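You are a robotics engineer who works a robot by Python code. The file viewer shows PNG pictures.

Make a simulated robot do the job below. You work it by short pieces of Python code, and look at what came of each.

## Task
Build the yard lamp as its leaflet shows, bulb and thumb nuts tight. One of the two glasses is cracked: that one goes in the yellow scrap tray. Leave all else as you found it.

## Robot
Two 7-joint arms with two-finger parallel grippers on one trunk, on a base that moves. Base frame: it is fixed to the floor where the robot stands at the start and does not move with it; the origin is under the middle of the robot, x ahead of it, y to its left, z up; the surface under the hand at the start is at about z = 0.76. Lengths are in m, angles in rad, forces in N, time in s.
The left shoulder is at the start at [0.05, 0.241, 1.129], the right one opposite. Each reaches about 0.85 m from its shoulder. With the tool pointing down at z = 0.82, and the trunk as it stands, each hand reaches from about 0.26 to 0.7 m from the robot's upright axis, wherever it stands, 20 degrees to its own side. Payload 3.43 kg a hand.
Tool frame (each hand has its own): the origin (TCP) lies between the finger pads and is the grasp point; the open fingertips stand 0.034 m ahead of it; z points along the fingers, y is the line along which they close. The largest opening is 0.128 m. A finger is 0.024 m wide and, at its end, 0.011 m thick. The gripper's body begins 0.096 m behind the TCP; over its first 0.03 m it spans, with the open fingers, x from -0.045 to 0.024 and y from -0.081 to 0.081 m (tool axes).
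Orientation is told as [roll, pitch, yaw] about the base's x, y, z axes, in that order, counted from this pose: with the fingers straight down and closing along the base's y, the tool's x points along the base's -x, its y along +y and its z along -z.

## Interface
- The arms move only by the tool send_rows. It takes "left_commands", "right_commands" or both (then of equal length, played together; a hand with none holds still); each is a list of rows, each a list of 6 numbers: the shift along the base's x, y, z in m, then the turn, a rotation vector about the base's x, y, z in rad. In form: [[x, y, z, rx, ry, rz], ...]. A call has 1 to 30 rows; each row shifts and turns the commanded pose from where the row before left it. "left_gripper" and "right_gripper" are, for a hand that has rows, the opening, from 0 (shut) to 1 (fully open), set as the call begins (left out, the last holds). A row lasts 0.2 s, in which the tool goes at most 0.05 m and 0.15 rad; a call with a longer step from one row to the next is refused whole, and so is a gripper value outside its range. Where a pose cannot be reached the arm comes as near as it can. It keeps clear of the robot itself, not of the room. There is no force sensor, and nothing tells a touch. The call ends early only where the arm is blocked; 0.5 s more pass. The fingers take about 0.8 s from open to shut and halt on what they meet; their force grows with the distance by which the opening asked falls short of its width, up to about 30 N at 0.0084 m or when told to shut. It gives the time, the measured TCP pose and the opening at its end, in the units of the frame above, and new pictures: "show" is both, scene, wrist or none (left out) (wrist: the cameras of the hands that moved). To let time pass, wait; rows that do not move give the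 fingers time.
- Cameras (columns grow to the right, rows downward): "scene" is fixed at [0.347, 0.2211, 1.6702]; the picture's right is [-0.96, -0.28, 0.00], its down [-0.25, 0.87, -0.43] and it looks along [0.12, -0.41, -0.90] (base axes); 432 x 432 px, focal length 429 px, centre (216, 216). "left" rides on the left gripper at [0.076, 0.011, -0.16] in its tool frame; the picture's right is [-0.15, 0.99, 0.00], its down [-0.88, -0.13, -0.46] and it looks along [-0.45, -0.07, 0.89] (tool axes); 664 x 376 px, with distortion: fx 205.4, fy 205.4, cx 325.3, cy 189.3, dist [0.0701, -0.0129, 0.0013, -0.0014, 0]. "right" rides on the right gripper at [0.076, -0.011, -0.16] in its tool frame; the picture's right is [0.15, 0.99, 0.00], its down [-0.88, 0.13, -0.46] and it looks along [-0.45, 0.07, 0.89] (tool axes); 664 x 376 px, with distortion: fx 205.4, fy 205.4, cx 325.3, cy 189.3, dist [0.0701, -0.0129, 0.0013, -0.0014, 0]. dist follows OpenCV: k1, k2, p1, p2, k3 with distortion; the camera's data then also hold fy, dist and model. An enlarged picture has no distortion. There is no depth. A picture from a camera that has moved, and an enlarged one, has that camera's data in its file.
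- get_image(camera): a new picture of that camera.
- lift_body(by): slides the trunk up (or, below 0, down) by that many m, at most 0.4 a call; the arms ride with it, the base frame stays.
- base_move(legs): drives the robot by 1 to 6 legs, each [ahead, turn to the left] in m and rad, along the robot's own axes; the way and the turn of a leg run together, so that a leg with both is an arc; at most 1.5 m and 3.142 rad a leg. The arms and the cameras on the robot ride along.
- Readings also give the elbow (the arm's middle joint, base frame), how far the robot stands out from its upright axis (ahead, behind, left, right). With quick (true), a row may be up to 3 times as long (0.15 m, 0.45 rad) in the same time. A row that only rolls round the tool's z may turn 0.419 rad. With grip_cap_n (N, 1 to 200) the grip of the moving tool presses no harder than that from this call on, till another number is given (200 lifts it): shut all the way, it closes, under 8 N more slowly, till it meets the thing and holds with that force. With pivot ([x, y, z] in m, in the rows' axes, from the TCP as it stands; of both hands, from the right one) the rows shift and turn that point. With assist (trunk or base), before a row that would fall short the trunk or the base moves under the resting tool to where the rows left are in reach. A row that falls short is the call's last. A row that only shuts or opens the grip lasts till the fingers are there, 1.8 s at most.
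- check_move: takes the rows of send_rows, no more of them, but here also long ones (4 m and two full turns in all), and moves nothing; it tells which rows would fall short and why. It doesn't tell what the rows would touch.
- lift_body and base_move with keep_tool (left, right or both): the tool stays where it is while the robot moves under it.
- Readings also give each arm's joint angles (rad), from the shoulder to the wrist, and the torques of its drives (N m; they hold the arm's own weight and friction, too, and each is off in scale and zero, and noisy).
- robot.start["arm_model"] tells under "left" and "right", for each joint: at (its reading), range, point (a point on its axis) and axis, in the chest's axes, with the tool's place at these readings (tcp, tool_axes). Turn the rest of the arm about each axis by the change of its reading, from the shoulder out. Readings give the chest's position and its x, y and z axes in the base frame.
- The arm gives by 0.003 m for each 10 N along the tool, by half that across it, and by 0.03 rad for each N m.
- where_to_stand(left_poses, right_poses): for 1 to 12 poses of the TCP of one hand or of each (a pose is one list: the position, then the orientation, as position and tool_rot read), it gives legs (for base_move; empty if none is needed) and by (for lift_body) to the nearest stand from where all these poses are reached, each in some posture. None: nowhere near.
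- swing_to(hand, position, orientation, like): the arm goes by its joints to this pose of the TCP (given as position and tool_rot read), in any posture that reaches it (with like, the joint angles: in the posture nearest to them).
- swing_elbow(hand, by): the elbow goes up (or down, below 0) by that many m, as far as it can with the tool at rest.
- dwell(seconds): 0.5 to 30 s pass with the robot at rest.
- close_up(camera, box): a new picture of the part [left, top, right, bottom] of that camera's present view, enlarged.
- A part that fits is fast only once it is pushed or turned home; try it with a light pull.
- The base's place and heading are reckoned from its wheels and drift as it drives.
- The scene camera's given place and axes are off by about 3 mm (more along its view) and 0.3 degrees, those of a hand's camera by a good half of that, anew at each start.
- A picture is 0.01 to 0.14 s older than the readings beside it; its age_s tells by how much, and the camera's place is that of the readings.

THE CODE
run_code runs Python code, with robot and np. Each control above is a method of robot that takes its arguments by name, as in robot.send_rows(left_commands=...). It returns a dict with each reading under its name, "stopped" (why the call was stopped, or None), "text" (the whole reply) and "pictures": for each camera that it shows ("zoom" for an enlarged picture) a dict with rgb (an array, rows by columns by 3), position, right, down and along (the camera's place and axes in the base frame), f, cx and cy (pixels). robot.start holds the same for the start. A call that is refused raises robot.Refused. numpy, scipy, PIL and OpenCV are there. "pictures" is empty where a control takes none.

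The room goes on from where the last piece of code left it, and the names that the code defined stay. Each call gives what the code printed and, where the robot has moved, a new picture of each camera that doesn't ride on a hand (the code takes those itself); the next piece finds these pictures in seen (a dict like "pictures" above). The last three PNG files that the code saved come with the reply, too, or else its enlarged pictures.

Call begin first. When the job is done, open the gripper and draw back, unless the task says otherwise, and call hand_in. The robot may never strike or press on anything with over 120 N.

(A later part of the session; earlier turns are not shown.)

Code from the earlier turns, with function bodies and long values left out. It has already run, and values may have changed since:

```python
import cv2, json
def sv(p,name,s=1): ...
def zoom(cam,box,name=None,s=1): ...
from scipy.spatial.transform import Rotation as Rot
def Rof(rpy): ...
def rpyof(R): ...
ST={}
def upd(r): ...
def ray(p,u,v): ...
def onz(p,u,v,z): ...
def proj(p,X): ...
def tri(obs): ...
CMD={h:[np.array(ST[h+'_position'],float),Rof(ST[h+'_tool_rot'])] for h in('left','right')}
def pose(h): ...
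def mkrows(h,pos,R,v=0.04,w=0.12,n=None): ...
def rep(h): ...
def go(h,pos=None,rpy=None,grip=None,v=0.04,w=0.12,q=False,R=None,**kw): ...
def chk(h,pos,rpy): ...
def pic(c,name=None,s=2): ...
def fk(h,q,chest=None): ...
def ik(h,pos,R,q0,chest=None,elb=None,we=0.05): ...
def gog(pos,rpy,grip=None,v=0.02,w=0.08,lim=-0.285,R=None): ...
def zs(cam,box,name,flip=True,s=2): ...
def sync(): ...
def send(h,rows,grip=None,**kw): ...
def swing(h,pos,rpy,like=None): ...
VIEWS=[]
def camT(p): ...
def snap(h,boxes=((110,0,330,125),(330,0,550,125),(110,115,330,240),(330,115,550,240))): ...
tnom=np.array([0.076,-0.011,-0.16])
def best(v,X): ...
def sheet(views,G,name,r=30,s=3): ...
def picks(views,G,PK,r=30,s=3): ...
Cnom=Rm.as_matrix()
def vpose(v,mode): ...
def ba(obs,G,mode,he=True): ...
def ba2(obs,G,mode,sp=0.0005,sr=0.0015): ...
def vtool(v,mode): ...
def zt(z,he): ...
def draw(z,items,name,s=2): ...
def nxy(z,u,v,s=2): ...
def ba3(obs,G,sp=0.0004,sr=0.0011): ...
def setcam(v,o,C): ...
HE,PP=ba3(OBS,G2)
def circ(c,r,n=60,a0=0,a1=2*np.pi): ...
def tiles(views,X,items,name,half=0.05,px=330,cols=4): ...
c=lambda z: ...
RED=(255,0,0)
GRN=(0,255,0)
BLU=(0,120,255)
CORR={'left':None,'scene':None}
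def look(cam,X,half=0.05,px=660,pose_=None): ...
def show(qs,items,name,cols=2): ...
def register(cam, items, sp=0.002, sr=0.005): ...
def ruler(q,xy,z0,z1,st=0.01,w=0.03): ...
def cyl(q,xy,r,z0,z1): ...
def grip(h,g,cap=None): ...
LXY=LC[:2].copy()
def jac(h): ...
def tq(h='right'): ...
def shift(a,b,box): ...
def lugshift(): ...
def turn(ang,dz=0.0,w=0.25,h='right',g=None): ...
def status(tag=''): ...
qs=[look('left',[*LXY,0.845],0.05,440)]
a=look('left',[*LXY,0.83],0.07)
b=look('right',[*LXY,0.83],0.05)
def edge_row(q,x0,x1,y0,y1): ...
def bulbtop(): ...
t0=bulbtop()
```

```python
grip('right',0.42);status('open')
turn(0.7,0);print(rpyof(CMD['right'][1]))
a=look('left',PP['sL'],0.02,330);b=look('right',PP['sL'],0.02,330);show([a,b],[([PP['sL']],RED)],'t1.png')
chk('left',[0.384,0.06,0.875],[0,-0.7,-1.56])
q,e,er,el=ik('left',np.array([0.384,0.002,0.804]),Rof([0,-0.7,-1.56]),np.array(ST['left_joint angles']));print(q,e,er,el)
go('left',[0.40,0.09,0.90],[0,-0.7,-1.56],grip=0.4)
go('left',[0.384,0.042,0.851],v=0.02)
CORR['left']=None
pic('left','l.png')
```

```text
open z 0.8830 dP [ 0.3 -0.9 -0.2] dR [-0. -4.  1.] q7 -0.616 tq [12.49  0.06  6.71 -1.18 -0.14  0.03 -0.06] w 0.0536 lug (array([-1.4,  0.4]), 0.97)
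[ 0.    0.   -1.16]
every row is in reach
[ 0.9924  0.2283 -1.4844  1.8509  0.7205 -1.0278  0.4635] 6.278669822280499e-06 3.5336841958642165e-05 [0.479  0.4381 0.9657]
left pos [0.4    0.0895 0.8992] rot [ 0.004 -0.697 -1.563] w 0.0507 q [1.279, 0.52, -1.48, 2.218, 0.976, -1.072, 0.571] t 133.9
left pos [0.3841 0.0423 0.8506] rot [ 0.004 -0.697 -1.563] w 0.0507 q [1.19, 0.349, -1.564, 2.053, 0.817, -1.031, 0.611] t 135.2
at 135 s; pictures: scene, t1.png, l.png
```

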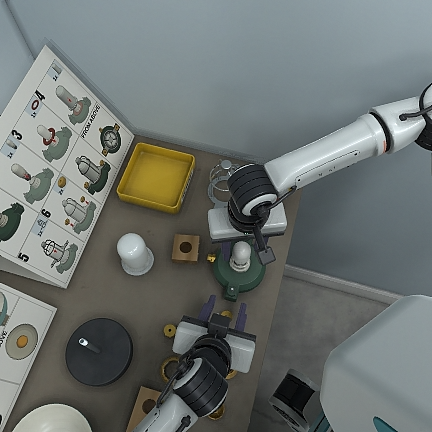

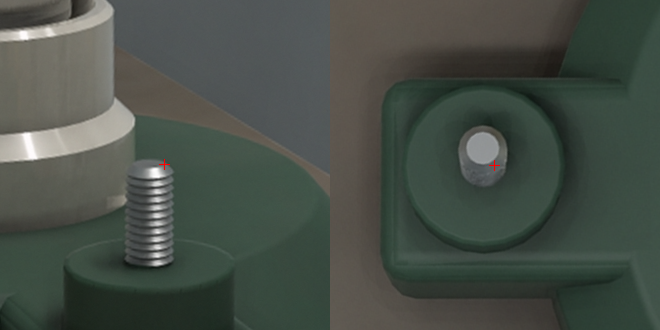

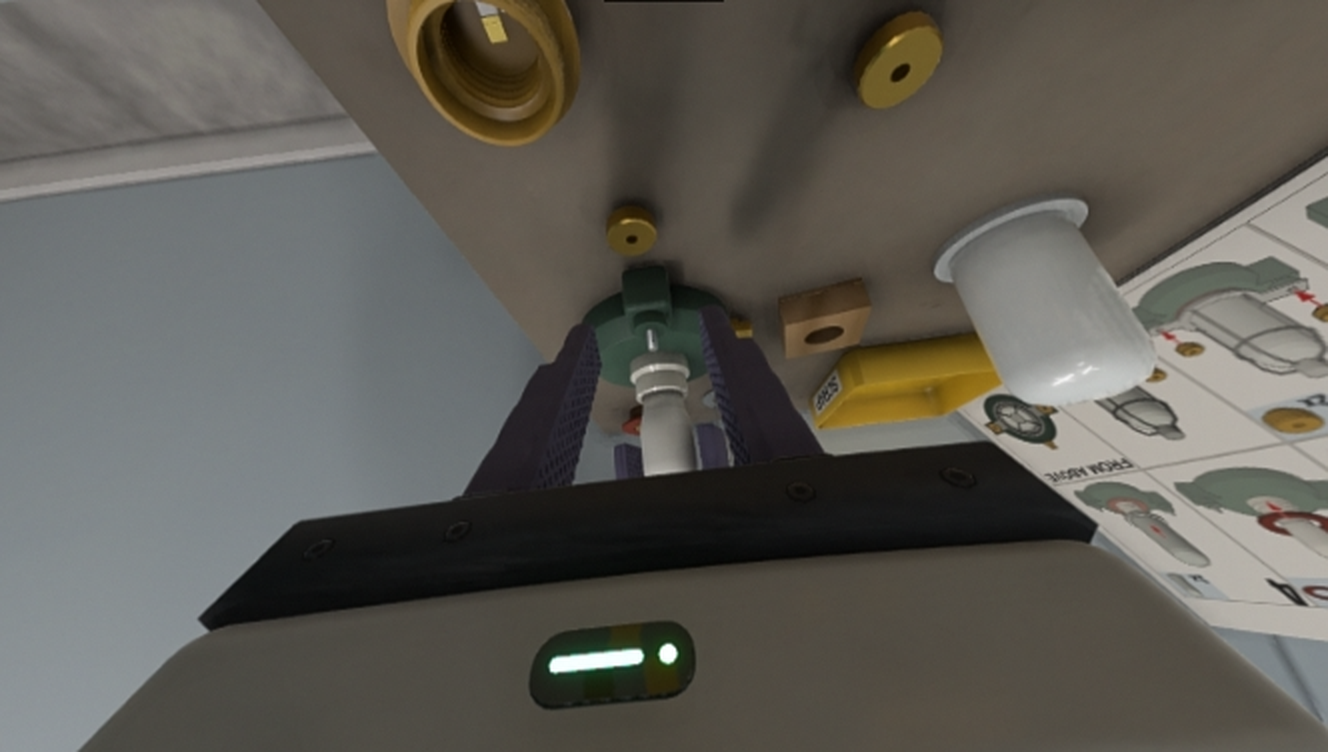

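```python
go('left',[0.3845,0.011,0.806],v=0.01)
a=look('left',[0.385,-0.012,0.785],0.05);b=look('right',[0.385,-0.01,0.79],0.05);show([a,b],[],'t1.png')
```

```text
left pos [0.386  0.0107 0.8051] rot [ 0.004 -0.697 -1.563] w 0.0507 q [1.115, 0.255, -1.607, 1.881, 0.745, -0.953, 0.574] t 136.8
at 137 s; pictures: scene, t1.png
```

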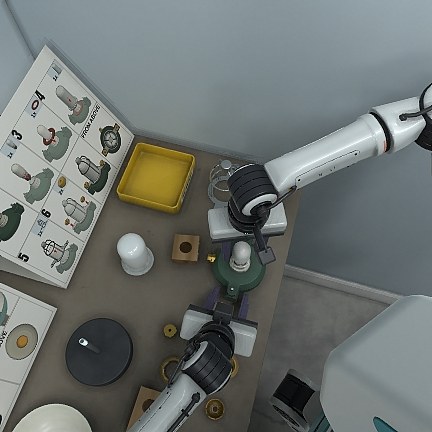

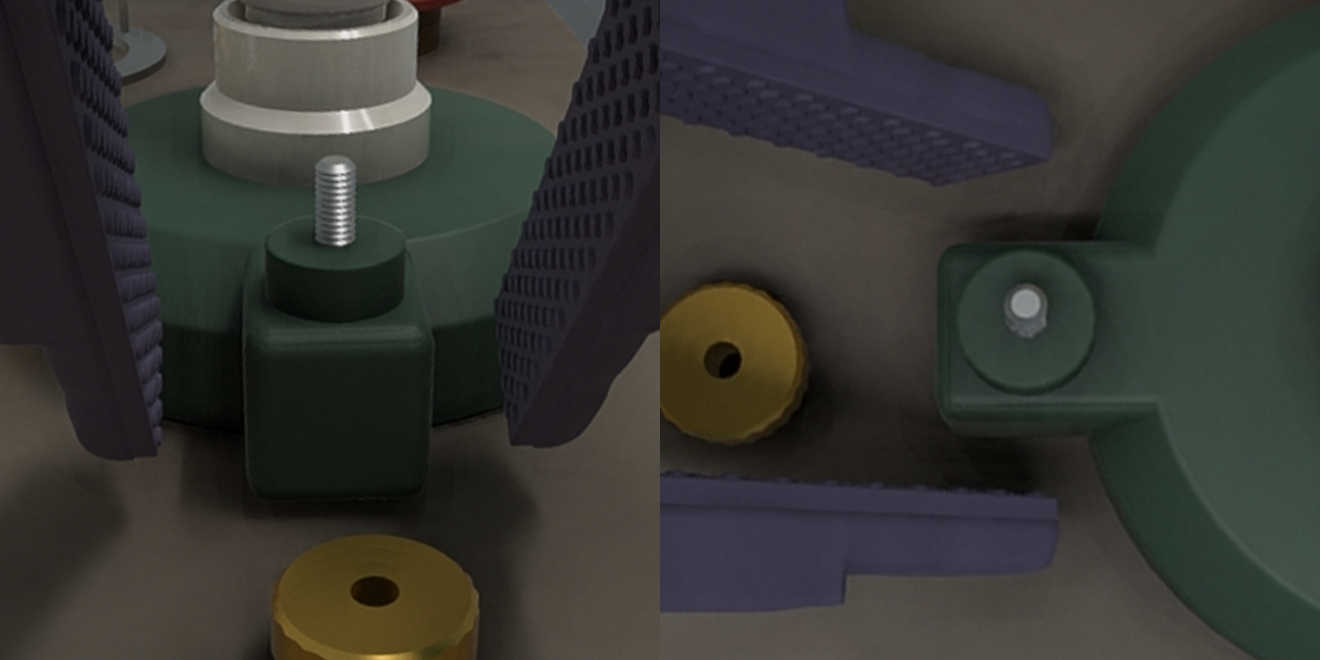

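```python
go('left',[0.3842,0.009,0.805],v=0.01,q=True)
print(grip('left',0,30))
LUG=np.array([0.385,-0.016,0.803]);REFLUG=look('left',LUG,0.025,500)
a=look('left',[*LXY,0.83],0.05);b=look('right',[*LXY,0.85],0.05)
show([a,b],[(circ(c(0.8195),0.0185),RED),(circ(c(0.872),0.0185),GRN)],'t1.png')
```

```text
0.028
at 138 s; pictures: scene, t1.png
```

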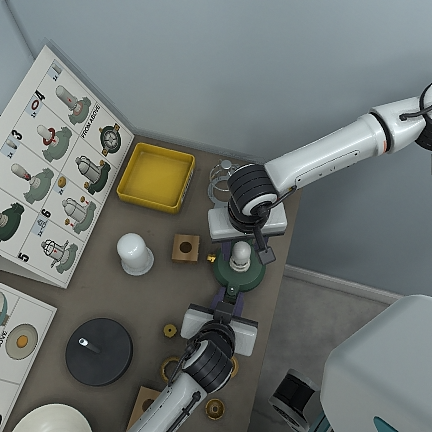

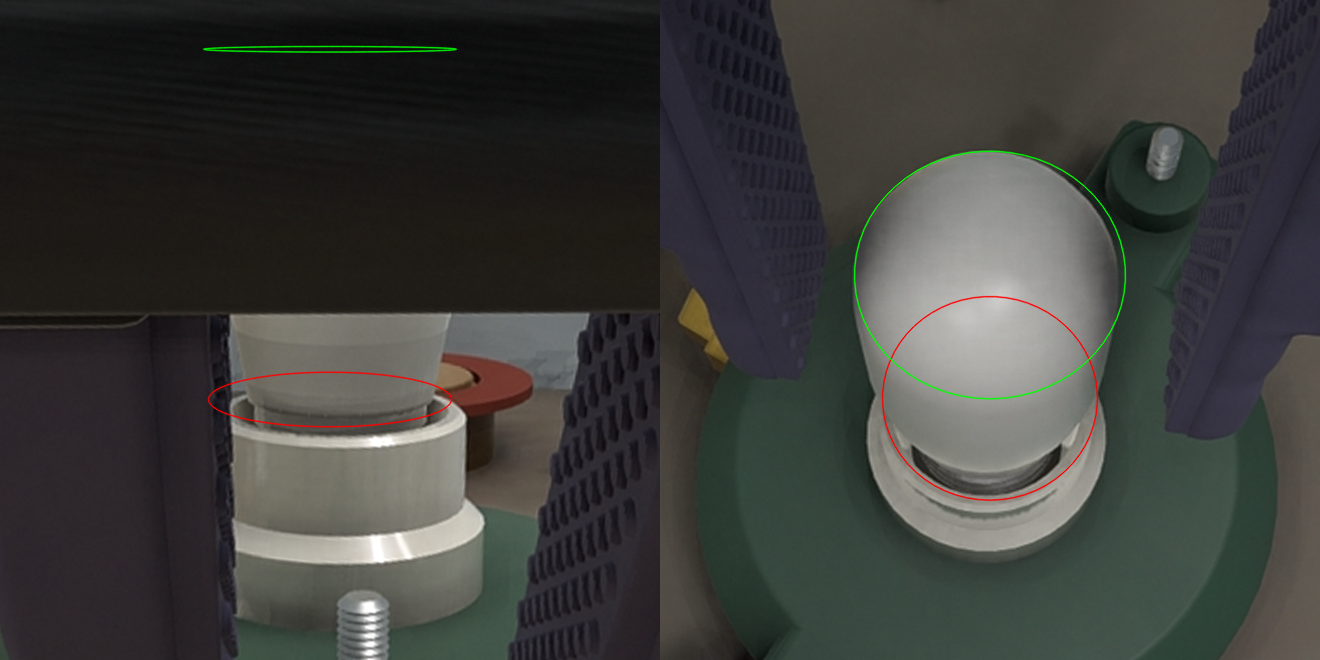

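```python
go('right',CMD['right'][0]+[0.0005,0.0002,0],q=True)
def neck():
    q=look('left',[LXY[0]-0.0018,LXY[1]+0.014,0.8195],0.015,300);return q
n0=neck();qs=[n0]
grip('right',0,30);status('shut')
for i in range(10):
    turn(-0.06,0);status()
    if i%3==0: qs.append(neck())
    if abs(tq()[6])>0.85 or abs(lugshift()[0][0])>2: break
qs.append(neck())
show(qs,[],'t1.png',3)
for q in qs: print(edge_row(q,130,170,20,90),edge_row(q,130,170,170,230))
```

```text
shut z 0.8830 dP [-0.1 -0.9  0.4] dR [ 3. -3. -0.] q7 -1.316 tq [12.34  0.74  6.79 -0.77 -0.17  0.02  0.  ] w 0.0353 lug (array([-0.1,  0. ]), 1.0)
 z 0.8830 dP [-0.1 -0.6  0.4] dR [-1. -0. 27.] q7 -1.278 tq [13.19  0.59  6.53 -1.22 -0.01 -0.1   0.8 ] w 0.0354 lug (array([-1.2, -0.9]), 1.0)
 z 0.8830 dP [-0.3 -0.5  0.4] dR [-3. -2. 25.] q7 -1.213 tq [13.02  0.69  6.22 -0.81 -0.15 -0.12  0.68] w 0.0354 lug (array([-1.2, -0.9]), 1.0)
 z 0.8830 dP [-0.4 -0.4  0.4] dR [-4. -1. 21.] q7 -1.152 tq [12.29  0.73  7.34 -0.98 -0.11 -0.08  0.62] w 0.0354 lug (array([-1.2, -0.9]), 1.0)
 z 0.8830 dP [-0.4 -0.4  0.4] dR [-3. -2. 19.] q7 -1.087 tq [12.82  0.86  6.68 -0.82 -0.22 -0.18  0.53] w 0.035 lug (array([-1.2, -0.9]), 1.0)
 z 0.8830 dP [-1.1  0.2 -0.9] dR [-5. -2. 14.] q7 -1.025 tq [12.68  0.74  6.8  -0.87 -0.17 -0.21  0.39] w 0.0353 lug (array([-1.3, -0.8]), 0.99)
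 z 0.8830 dP [-1.1  0.2 -0.9] dR [-4. -0. 21.] q7 -0.969 tq [12.61  1.    7.01 -1.37 -0.04 -0.25  0.51] w 0.0348 lug (array([-1.3, -0.9]), 1.0)
 z 0.8830 dP [-1.3  0.2 -0.9] dR [ 1. -3. 24.] q7 -0.915 tq [12.47  1.33  7.06 -0.77 -0.07 -0.3   0.7 ] w 0.0345 lug (array([-1.2, -0.9]), 1.0)
 z 0.8830 dP [-1.6  0.4 -0.9] dR [  9. -12.  28.] q7 -0.86 tq [13.21  1.17  6.76 -1.3  -0.31 -0.15  0.6 ] w 0.0344 lug (array([-1.2, -0.9]), 1.0)
 z 0.8830 dP [-1.5  0.  -0.9] dR [  2. -15.  26.] q7 -0.796 tq [13.22  0.23  7.02 -1.86 -0.29 -0.2   0.65] w 0.0344 lug (array([-1.3, -0.9]), 0.99)
 z 0.8830 dP [-1.2 -0.4 -0.5] dR [  5. -16.  25.] q7 -0.737 tq [12.89  0.44  7.1  -1.13 -0.3  -0.57  0.78] w 0.0348 lug (array([-1.3, -0.9]), 0.99)
41.61463414634147 173.24892933618844
32.93877551020409 180.4398490070573
33.25218914185639 180.6290870108987
32.957698815566836 180.4229934924078
32.90086956521739 180.42791922739247
33.07961783439491 180.42666666666668
at 145 s; pictures: scene, t1.png
```

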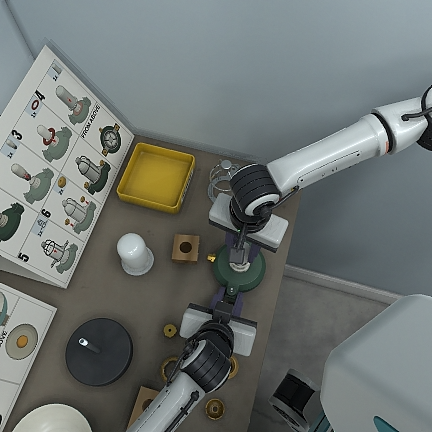

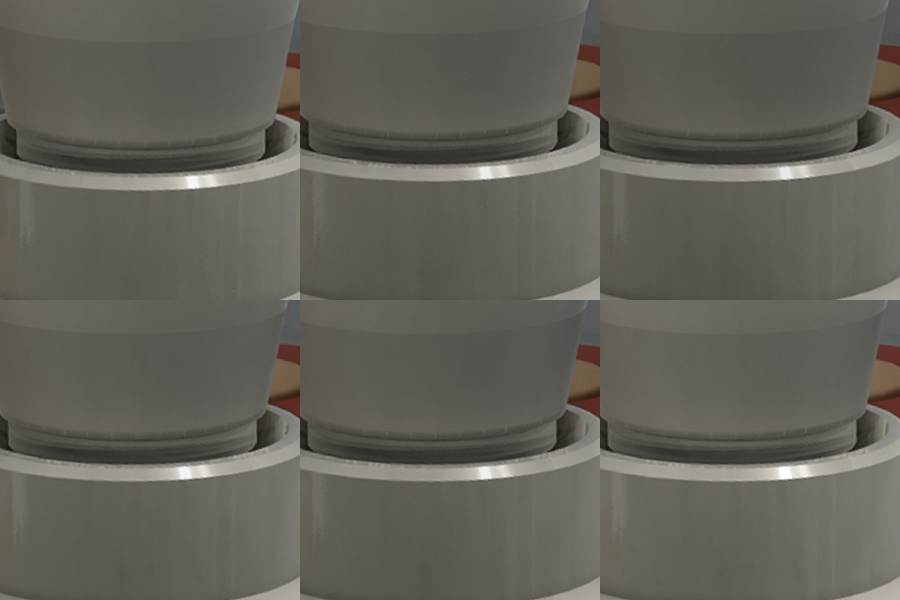

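```python
grip('right',0.45)
go('right',[*LXY,0.98],v=0.025)
grip('left',0.4)
go('left',[0.384,0.045,0.855],v=0.015,q=True)
go('left',[0.40,0.09,0.91],q=True)
go('left',[0.465,0.135,0.895],[0,-1.05,-1.76],grip=1)
V2=[]
for pos,rpy in(([0.385,-0.13,0.97],[0,0,-0.9]),([0.375,-0.19,0.97],[0,0,-1.57]),([0.39,-0.21,0.97],[0,0,-2.3])):
    go('right',pos,rpy,grip=0.9);print(ST['right_elbow'])
    v=snap('right');V2.append(v)
    P,Rt=vtool(v,'fused');setcam(v,P+Rt@(tnom+HE[:3]),Rt@Cnom@Rot.from_rotvec(HE[3:]).as_matrix())
sv(v['raw'],'r.png',2)
GC=np.array([0.362,-0.278])
T=tiles([VIEWS[i] for i in(2,4,11)]+V2,[*GC,0.785],[(circ([*GC,0.785],0.036),GRN)],'t1.png',0.055,px=440,cols=3)
```

```text
right pos [ 0.3827 -0.0835  0.9797] rot [ 0.003 -0.002 -1.762] w 0.0575 q [1.99, 0.902, -1.81, 1.957, -1.3, 1.56, -0.747] t 147.4
left pos [0.4663 0.1345 0.8926] rot [ 0.009 -1.054 -1.765] w 0.128 q [1.157, 0.915, -1.511, 2.086, 1.606, -0.445, -0.45] t 151.4
right pos [ 0.386  -0.1317  0.97  ] rot [ 0.003  0.002 -0.897] w 0.1157 q [1.916, 0.991, -1.766, 1.885, -1.363, 1.6, -1.752] t 153.5
[0.1114, -0.2542, 1.1923]
right pos [ 0.3757 -0.1898  0.97  ] rot [ 0.006 -0.003 -1.567] w 0.1157 q [1.946, 1.087, -1.812, 1.796, -1.388, 1.618, -1.267] t 155.2
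[0.0819, -0.2616, 1.1859]
right pos [ 0.3897 -0.2112  0.9696] rot [-0.001 -0.004 -2.304] w 0.1157 q [1.936, 1.049, -1.831, 1.684, -1.386, 1.611, -0.607] t 157.0
[0.0941, -0.2588, 1.1888]
at 157 s; pictures: scene, r.png, t1.png
```

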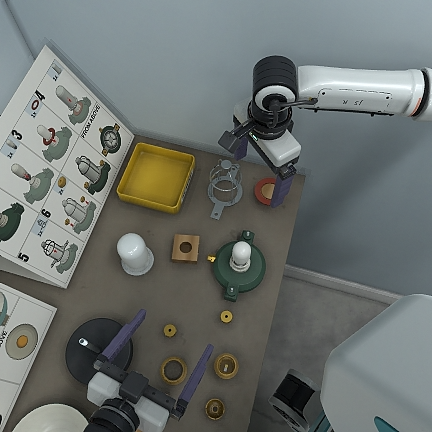

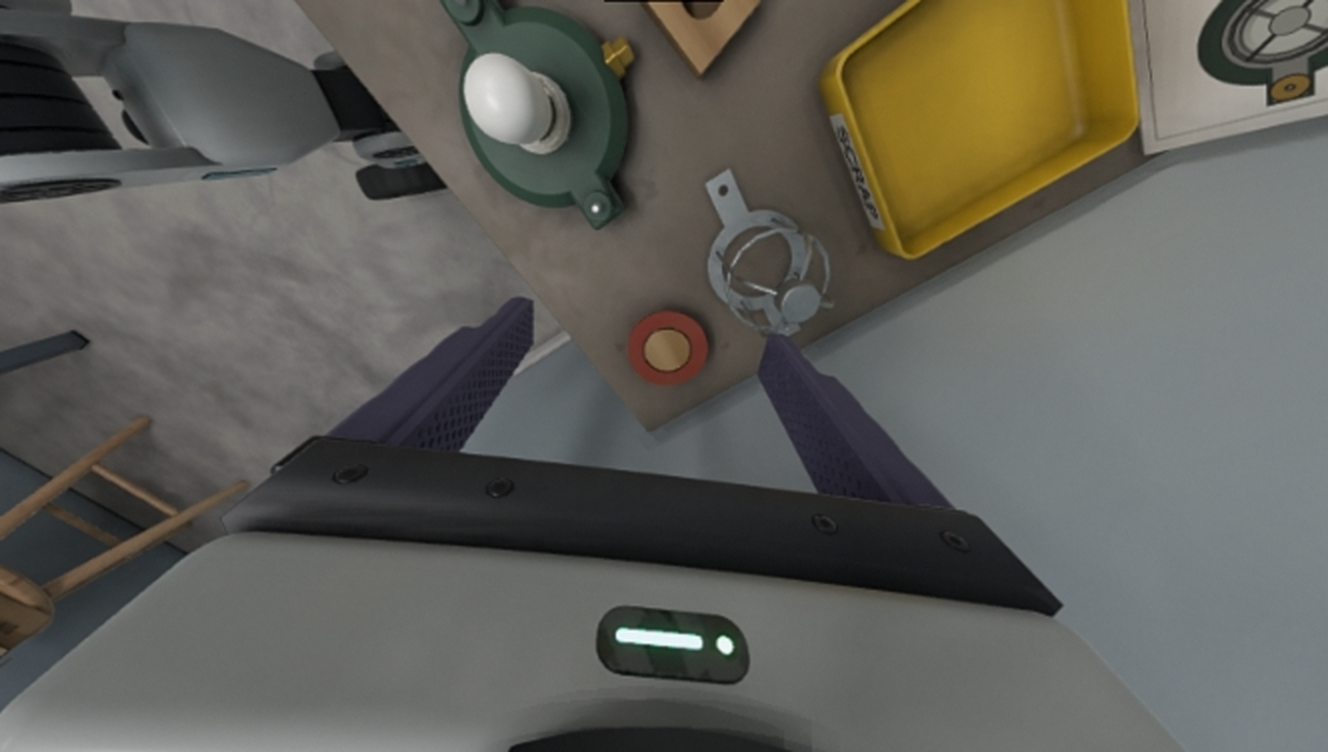

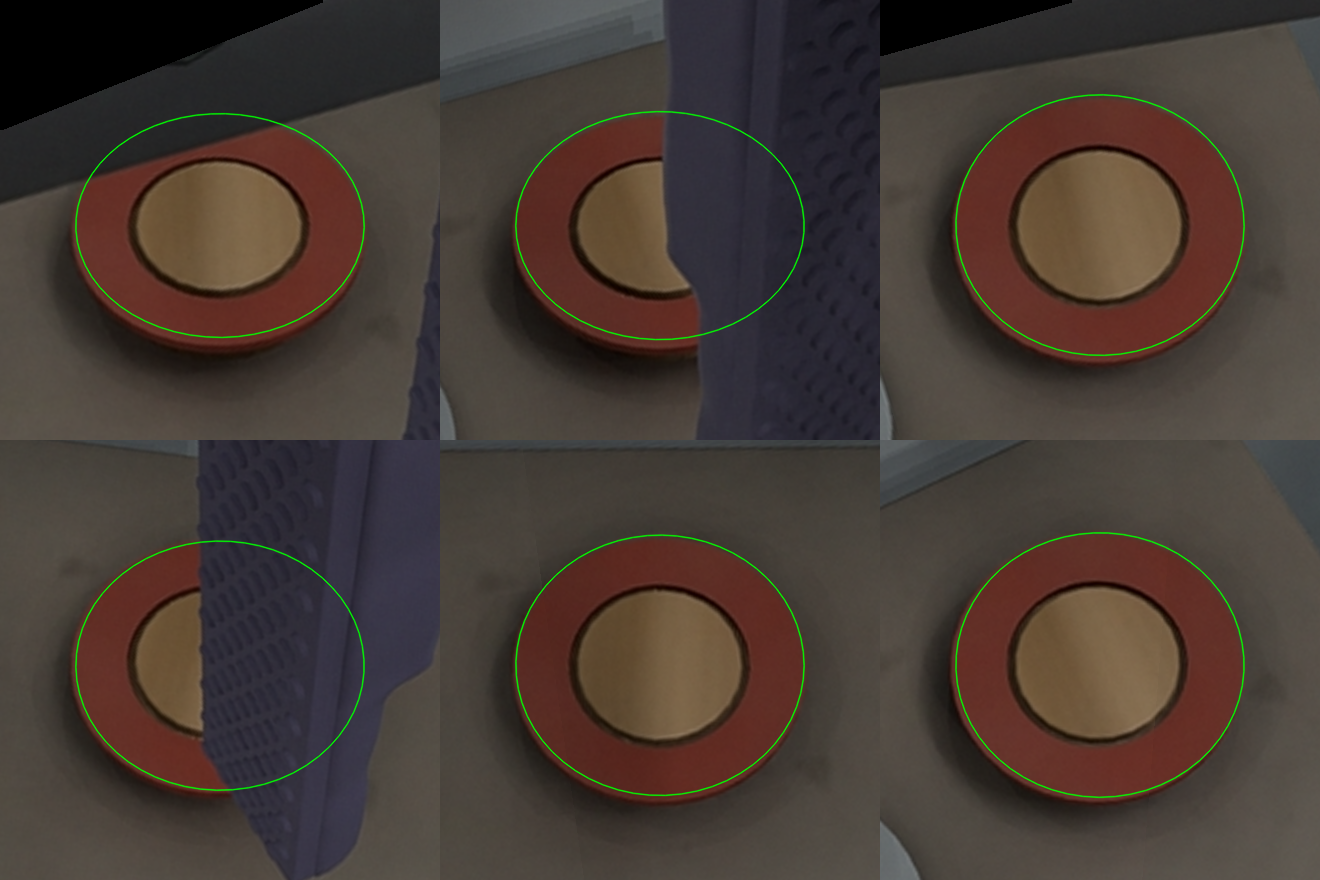

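```python
CORR['left']=None
QL={k:look('left',X,0.015,260) for k,X in PP.items()}
show(list(QL.values()),[([X],RED) for X in PP.values()],'t1.png',5)
G3=dict(sL=[0.3848,-0.016,0.8135],sR=[0.387,-0.1475,0.8133],h1=PP['h1'],h2=[0.474,-0.3245,0.7637])
sheet(V2,G3,'sheet.png',r=20,s=5)
```

```text
at 157 s; pictures: t1.png, sheet.png
```

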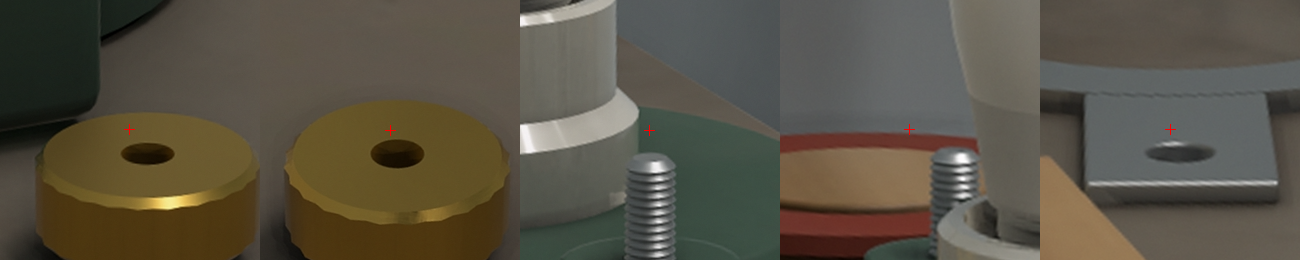

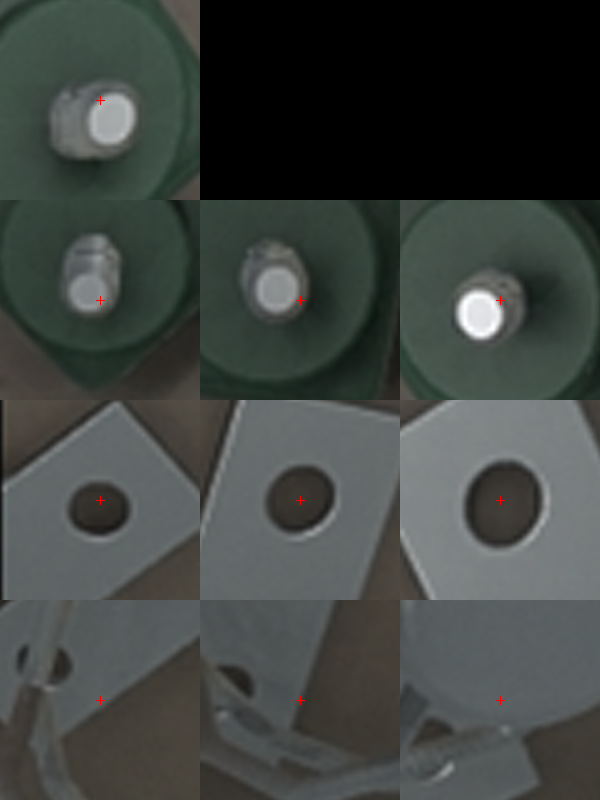

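```python
register('left',[(QL[k],PP[k],*uv) for k,uv in dict(n1=(148,153),n2=(137,153),h1=(141,151)).items()],sp=0.003)
o3=picks(V2,G3,dict(sL=[(111,118),None,None],sR=[(86,293),(276,289),(480,314)],h1=[(99,510),(301,500),(505,504)],h2=[(44,664),None,None]),r=20,s=5)
def hit(v,xy,z):
    d=v['C']@np.r_[xy,1];return v['o']+d*(z-v['o'][2])/d[2]
for k,v,xy in o3: print(k,hit(v,xy,G3[k][2]))
G4=dict(sL=[0.3858,-0.0165,0.8135],sR=[0.3852,-0.148,0.8133])
a=look('left',[*GC,0.78],0.045,440);b=look('left',G4['sL'],0.022,440);b2=look('left',G4['sR'],0.022,440)
show([a,b,b2],[(circ([0.3623,-0.278,0.784],0.0365),GRN),(circ([0.3623,-0.278,0.780],0.0365),BLU)]+[([X],RED) for X in G4.values()],'t1.png',3)
```

```text
reg [ 0.5398 -3.0193  0.8903 -1.3343  3.0022  1.9657] [0.073  0.0447 0.0187]
sL [ 0.3866 -0.0161  0.8135]
sR [ 0.3855 -0.148   0.8133]
sR [ 0.3846 -0.1469  0.8133]
sR [ 0.3848 -0.1474  0.8133]
h1 [ 0.4716 -0.1944  0.7637]
h1 [ 0.4708 -0.1933  0.7637]
h1 [ 0.4709 -0.1939  0.7637]
h2 [ 0.4642 -0.3256  0.7637]
at 157 s; pictures: t1.png
```

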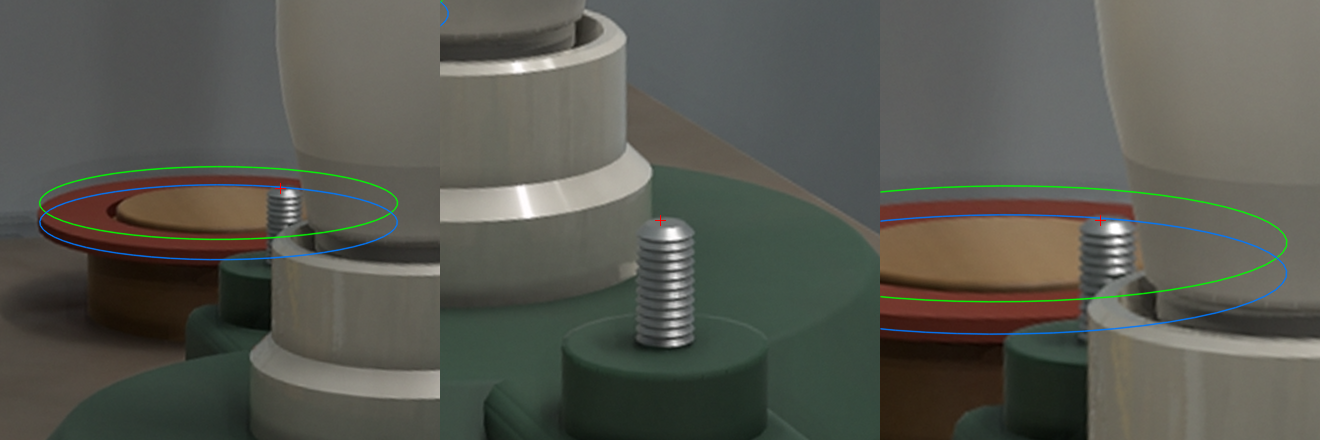

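```python
PP['sL']=np.array([0.3854,-0.0153,0.8135]);PP['sR']=np.array([0.3845,-0.1469,0.8133])
LXY=(PP['sL']+PP['sR'])[:2]/2;LC=np.r_[LXY,0.8134]
GC=np.array([0.3623,-0.2787])
def gg(pos,rpy=None,grip=None,v=0.03,w=0.12,lim=-0.292,k=2):
    R=CMD['right'][1] if rpy is None else Rof(rpy)
    rows=mkrows('right',pos,R,v,w);m=0
    for i in range(0,len(rows),k):
        r=send('right',rows[i:i+k],grip);m=min(m,ST['right_elbow'][1])
        if r['stopped'] or m<lim: print('HALT');rep('right');raise RuntimeError('halt')
    rep('right');print(' elbow min y',m)
gg([*GC,0.95],[0,0,-1.7],grip=0.67)
gg([*GC,0.86])
a=look('right',[*GC+[0.03,0],0.80],0.09);b=look('scene',[*GC,0.92],0.2)
show([a,b],[(circ([*GC,0.782],0.0365),GRN)],'t1.png')
```

```text
right pos [ 0.3617 -0.2778  0.9507] rot [-0.002  0.003 -1.698] w 0.0856 q [1.934, 1.159, -1.878, 1.585, -1.424, 1.597, -1.424] t 159.4
 elbow min y -0.2679
right pos [ 0.3618 -0.2798  0.8587] rot [-0.002  0.002 -1.698] w 0.0856 q [1.751, 1.161, -1.918, 1.593, -1.501, 1.389, -1.414] t 161.0
 elbow min y -0.2682
at 161 s; pictures: scene, t1.png
```

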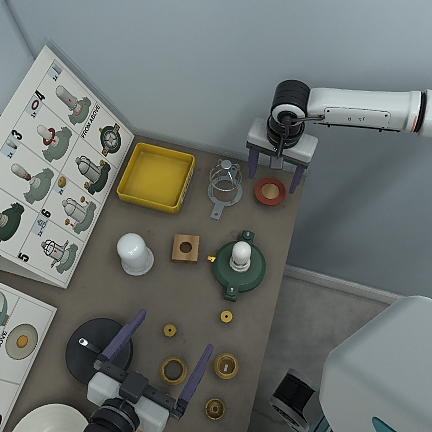

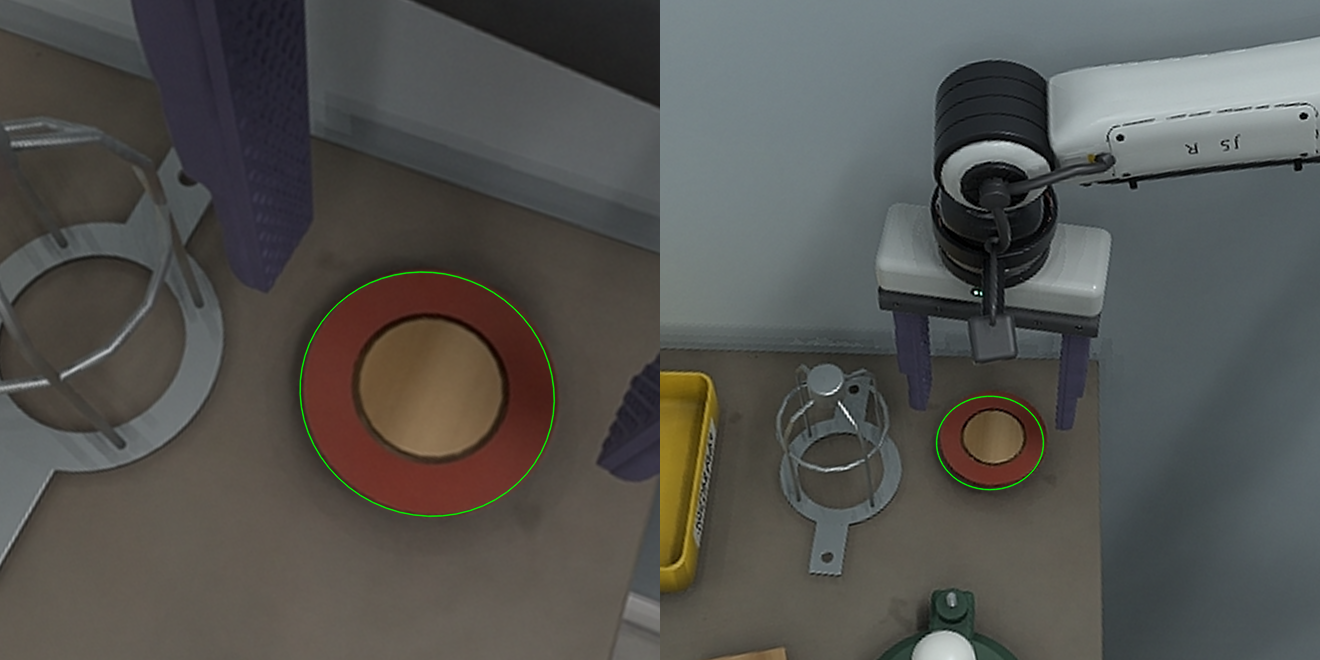

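```python
GC=np.array([0.3617,-0.2788])
gg([*GC,0.8108],v=0.013)
a=look('right',[*GC,0.782],0.06,440);a2=look('left',[*GC,0.79],0.06,440)
print(grip('right',0,15));send('right',[[0]*6]*2);print(ST['right_width'])
gg([*GC,0.826],v=0.005)
b=look('right',[*GC,0.797],0.06,440);b2=look('left',[*GC,0.79],0.06,440)
show([a,a2,b,b2],[],'t1.png');print(ST['right_width'])
```

```text
right pos [ 0.361  -0.2784  0.8107] rot [-0.002  0.002 -1.698] w 0.0856 q [1.676, 1.134, -1.981, 1.564, -1.52, 1.258, -1.415] t 162.8
 elbow min y -0.2667
0.0729
0.0729
right pos [ 0.3617 -0.2784  0.827 ] rot [ 0.     0.002 -1.698] w 0.0729 q [1.702, 1.143, -1.963, 1.578, -1.515, 1.299, -1.414] t 166.1
 elbow min y -0.2686
0.0729
at 166 s; pictures: scene, t1.png
```

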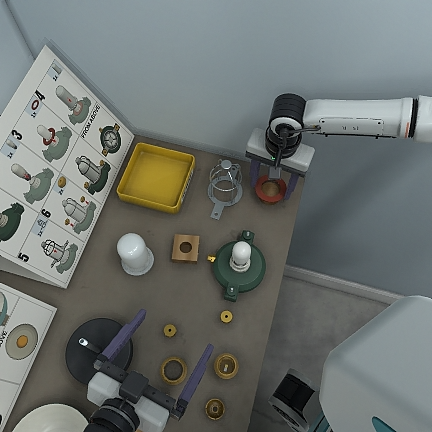

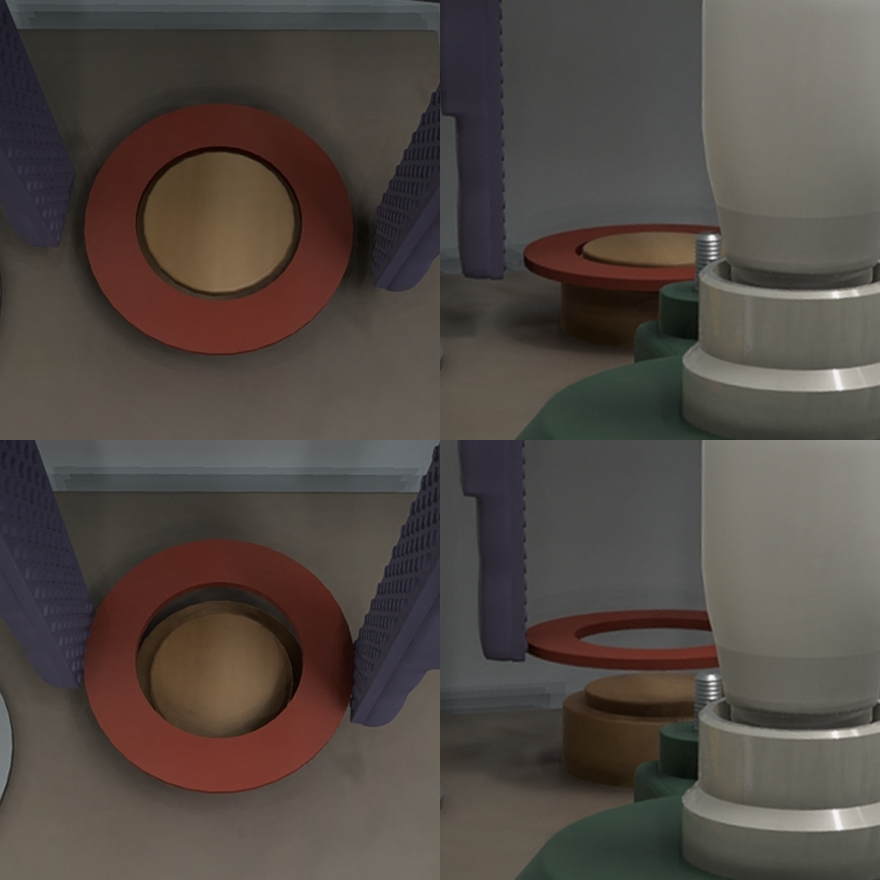

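```python
gg([*GC,0.945],v=0.025)
gg([*LXY,0.945],[0,0,-1.57],v=0.025)
gg([*LXY,0.925],v=0.015)
def cz(z): return [LXY[0],LXY[1],z]
zg=0.925-0.0285
a=look('left',cz(0.885),0.055);b=look('right',cz(0.885),0.055)
show([a,b],[(circ(cz(zg),0.0365),GRN),(circ(cz(zg),0.0227),GRN),([cz(0.8),cz(0.9)],BLU)],'t1.png')
```

```text
right pos [ 0.3613 -0.2788  0.9441] rot [-0.001  0.002 -1.698] w 0.0729 q [1.92, 1.164, -1.878, 1.593, -1.433, 1.585, -1.419] t 168.5
 elbow min y -0.2687
right pos [ 0.3844 -0.0801  0.9431] rot [-0.001 -0.006 -1.572] w 0.0729 q [1.915, 0.904, -1.819, 1.983, -1.37, 1.517, -0.911] t 171.9
 elbow min y -0.2658
right pos [ 0.384  -0.0806  0.9244] rot [-0.001 -0.004 -1.572] w 0.0729 q [1.894, 0.904, -1.861, 1.991, -1.405, 1.464, -0.908] t 172.7
 elbow min y -0.2478
at 173 s; pictures: scene, t1.png
```

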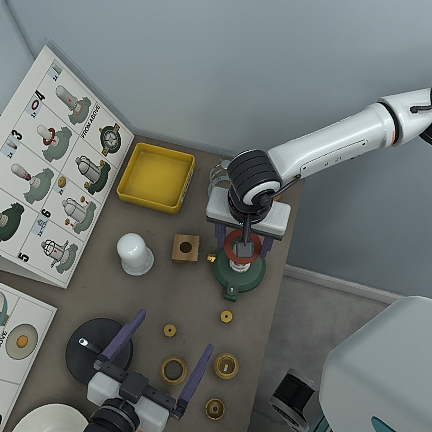

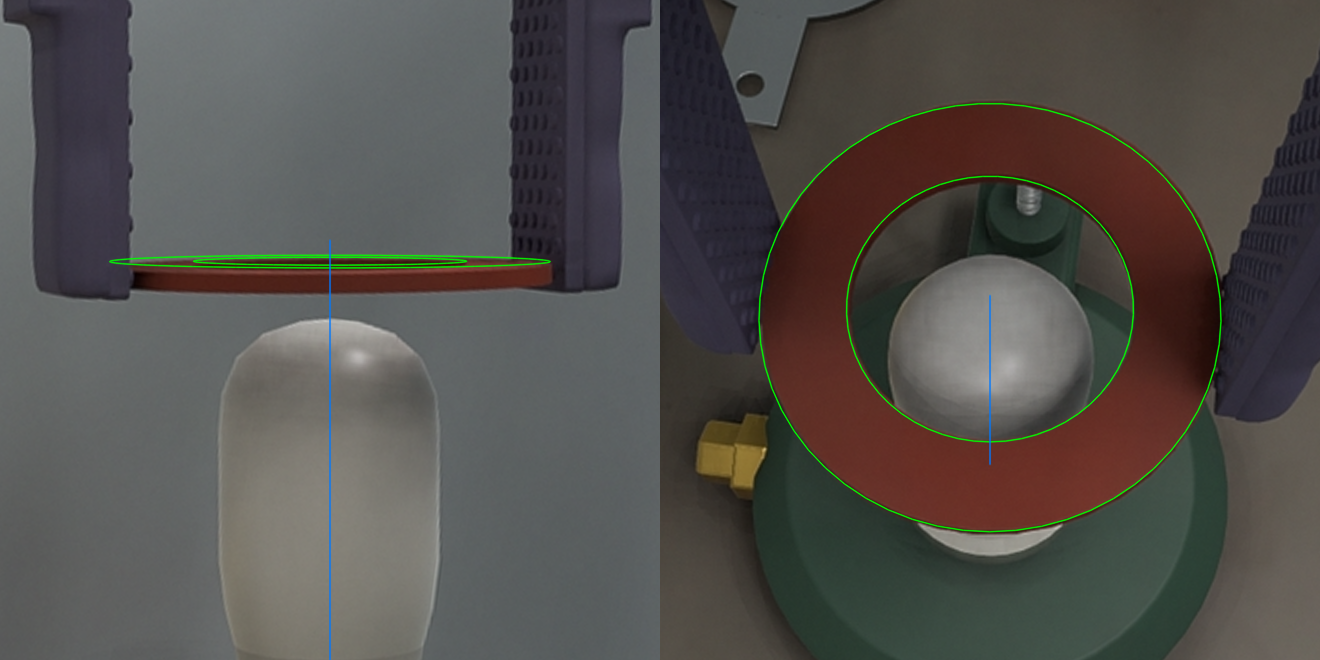

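```python
go('right',[*LXY,0.838],v=0.012)
zg=0.838-0.029
a=look('left',cz(0.805),0.055);b=look('right',cz(0.805),0.055)
show([a,b],[(circ(cz(zg),0.0365),GRN),(circ(cz(0.7915),0.022),RED)],'t1.png')
```

```text
right pos [ 0.3849 -0.0807  0.837 ] rot [ 0.005 -0.003 -1.57 ] w 0.0729 q [1.7, 0.888, -1.941, 1.977, -1.606, 1.288, -0.876] t 174.9
at 175 s; pictures: scene, t1.png
```

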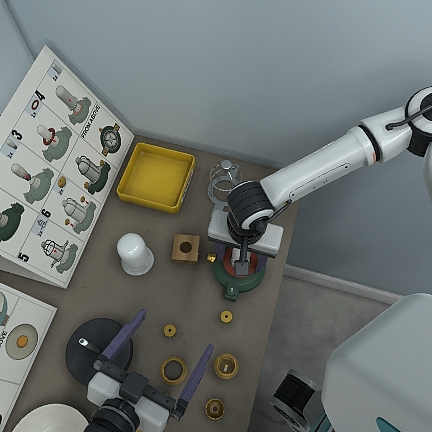

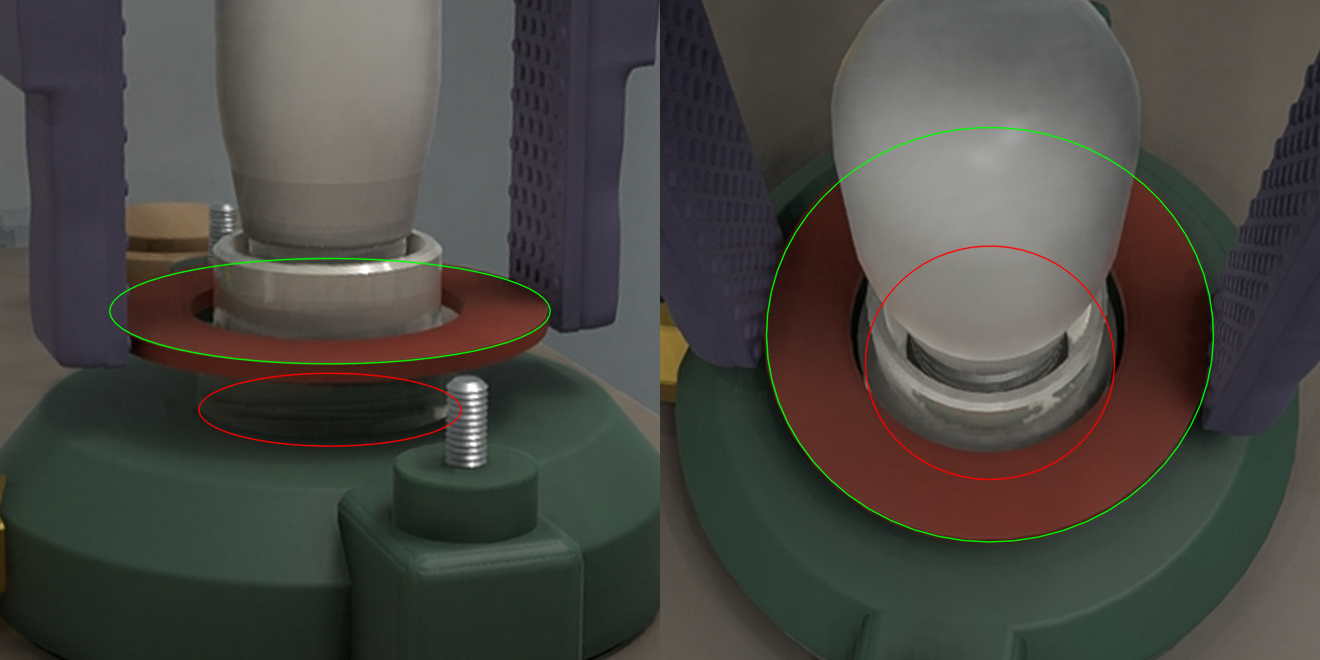

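```python
go('right',[LXY[0]+0.0002,LXY[1],0.8268],v=0.003);print(tq())
a=look('left',cz(0.80),0.055)
grip('right',0.68)
go('right',[*LXY,0.87],v=0.015,q=True)
b=look('left',cz(0.80),0.055);b2=look('right',cz(0.80),0.055)
go('right',[*LXY,0.97],v=0.03)
show([a,b,b2,look('scene',cz(0.8),0.1)],[],'t1.png')
```

```text
right pos [ 0.3837 -0.0817  0.8268] rot [ 0.005 -0.001 -1.57 ] w 0.0729 q [1.679, 0.883, -1.95, 1.97, -1.627, 1.269, -0.873] t 176.0
[13.29  0.93  6.35 -0.09 -0.32 -0.14  0.03]
right pos [ 0.3832 -0.0819  0.9693] rot [ 0.005 -0.001 -1.57 ] w 0.0865 q [1.955, 0.911, -1.782, 1.97, -1.323, 1.566, -0.922] t 179.1
at 179 s; pictures: scene, t1.png
```

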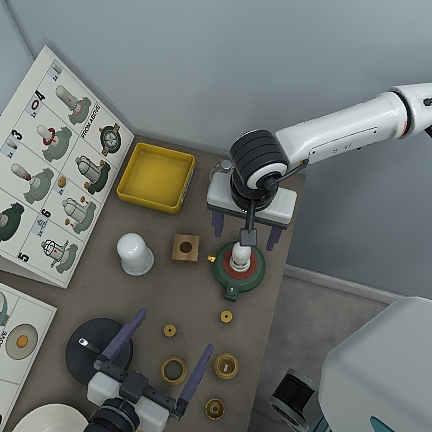

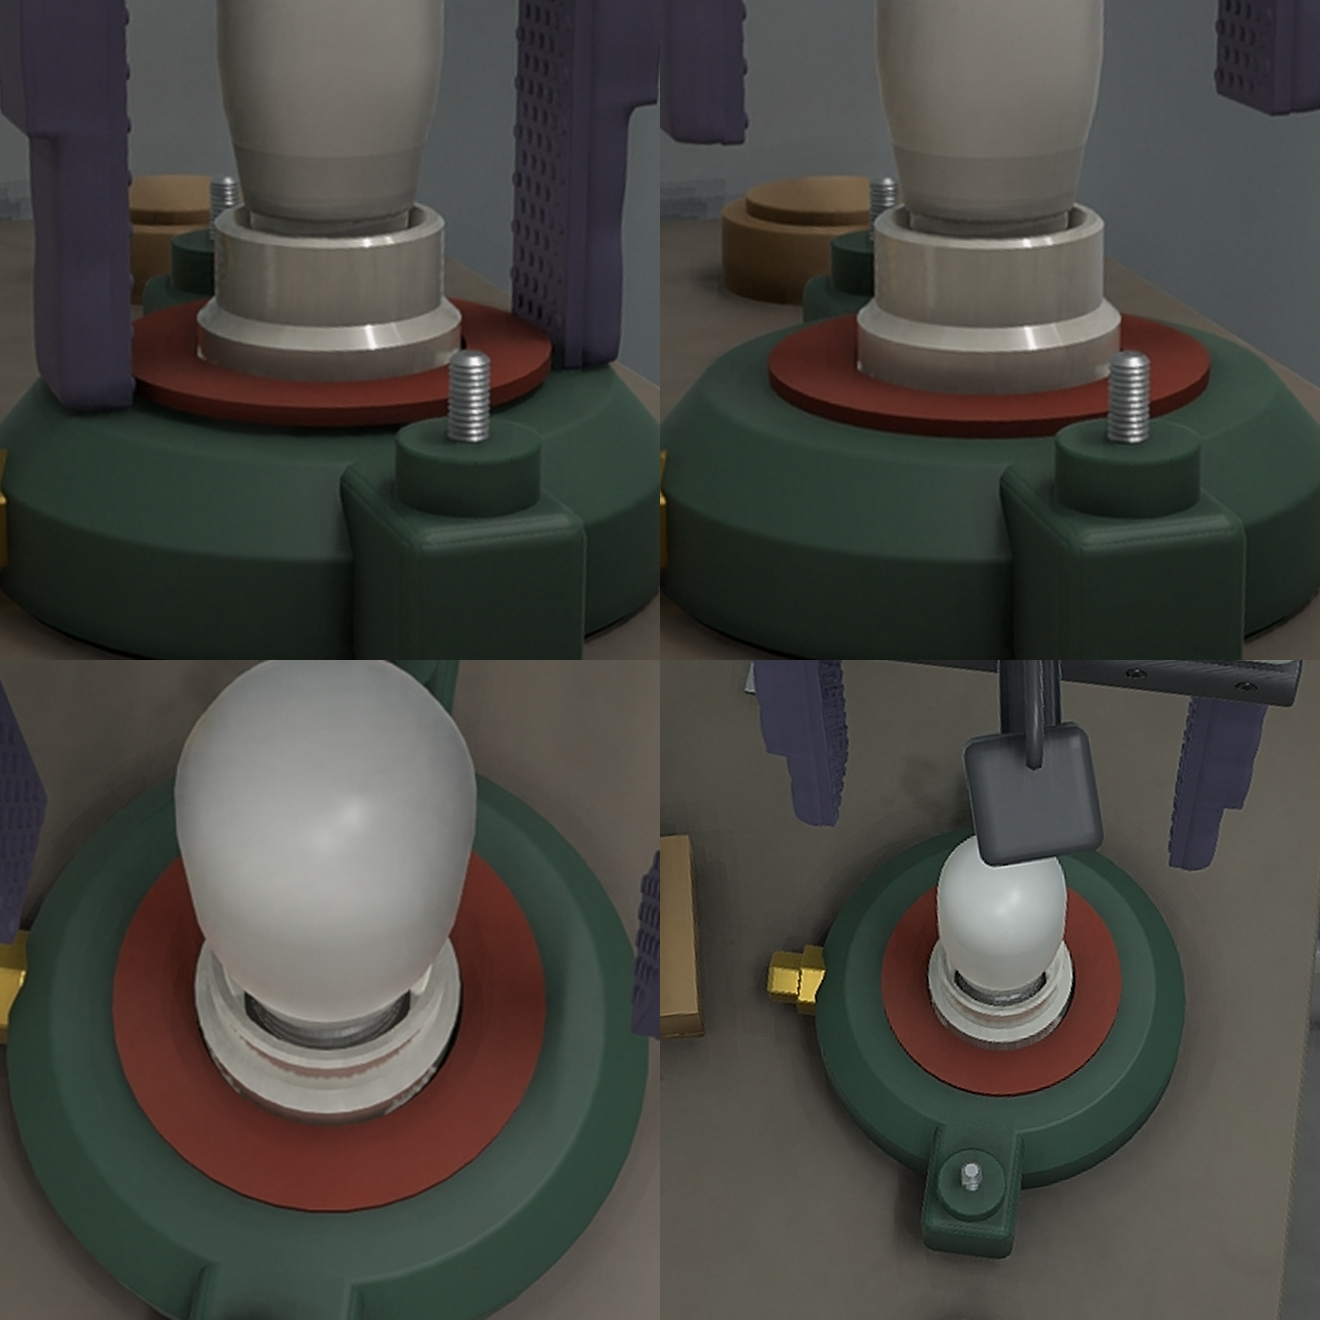

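```python
GL=np.array([0.607,-0.036])
T=tiles([VIEWS[i] for i in(0,1,2,4,5,6)],[*GL,0.81],[],'t1.png',0.07,px=440)
def gl_items(q,xy,z0=0.76): return cyl(q,xy,0.0265,z0+0.01,z0+0.085)+[(circ([*xy,z0+0.004],0.033),GRN)]
a=look('left',[*GL,0.815],0.07)
sv(np.vstack([np.hstack([draw(q,gl_items(q,GL),None,1) for q in T[i:i+3]]) for i in(0,3)]),'t1.png')
draw(a,gl_items(a,GL)+ruler(a,GL,0.76,0.88,w=0.005),'t2.png',1);
```

```text
at 179 s; pictures: t1.png, t2.png
```

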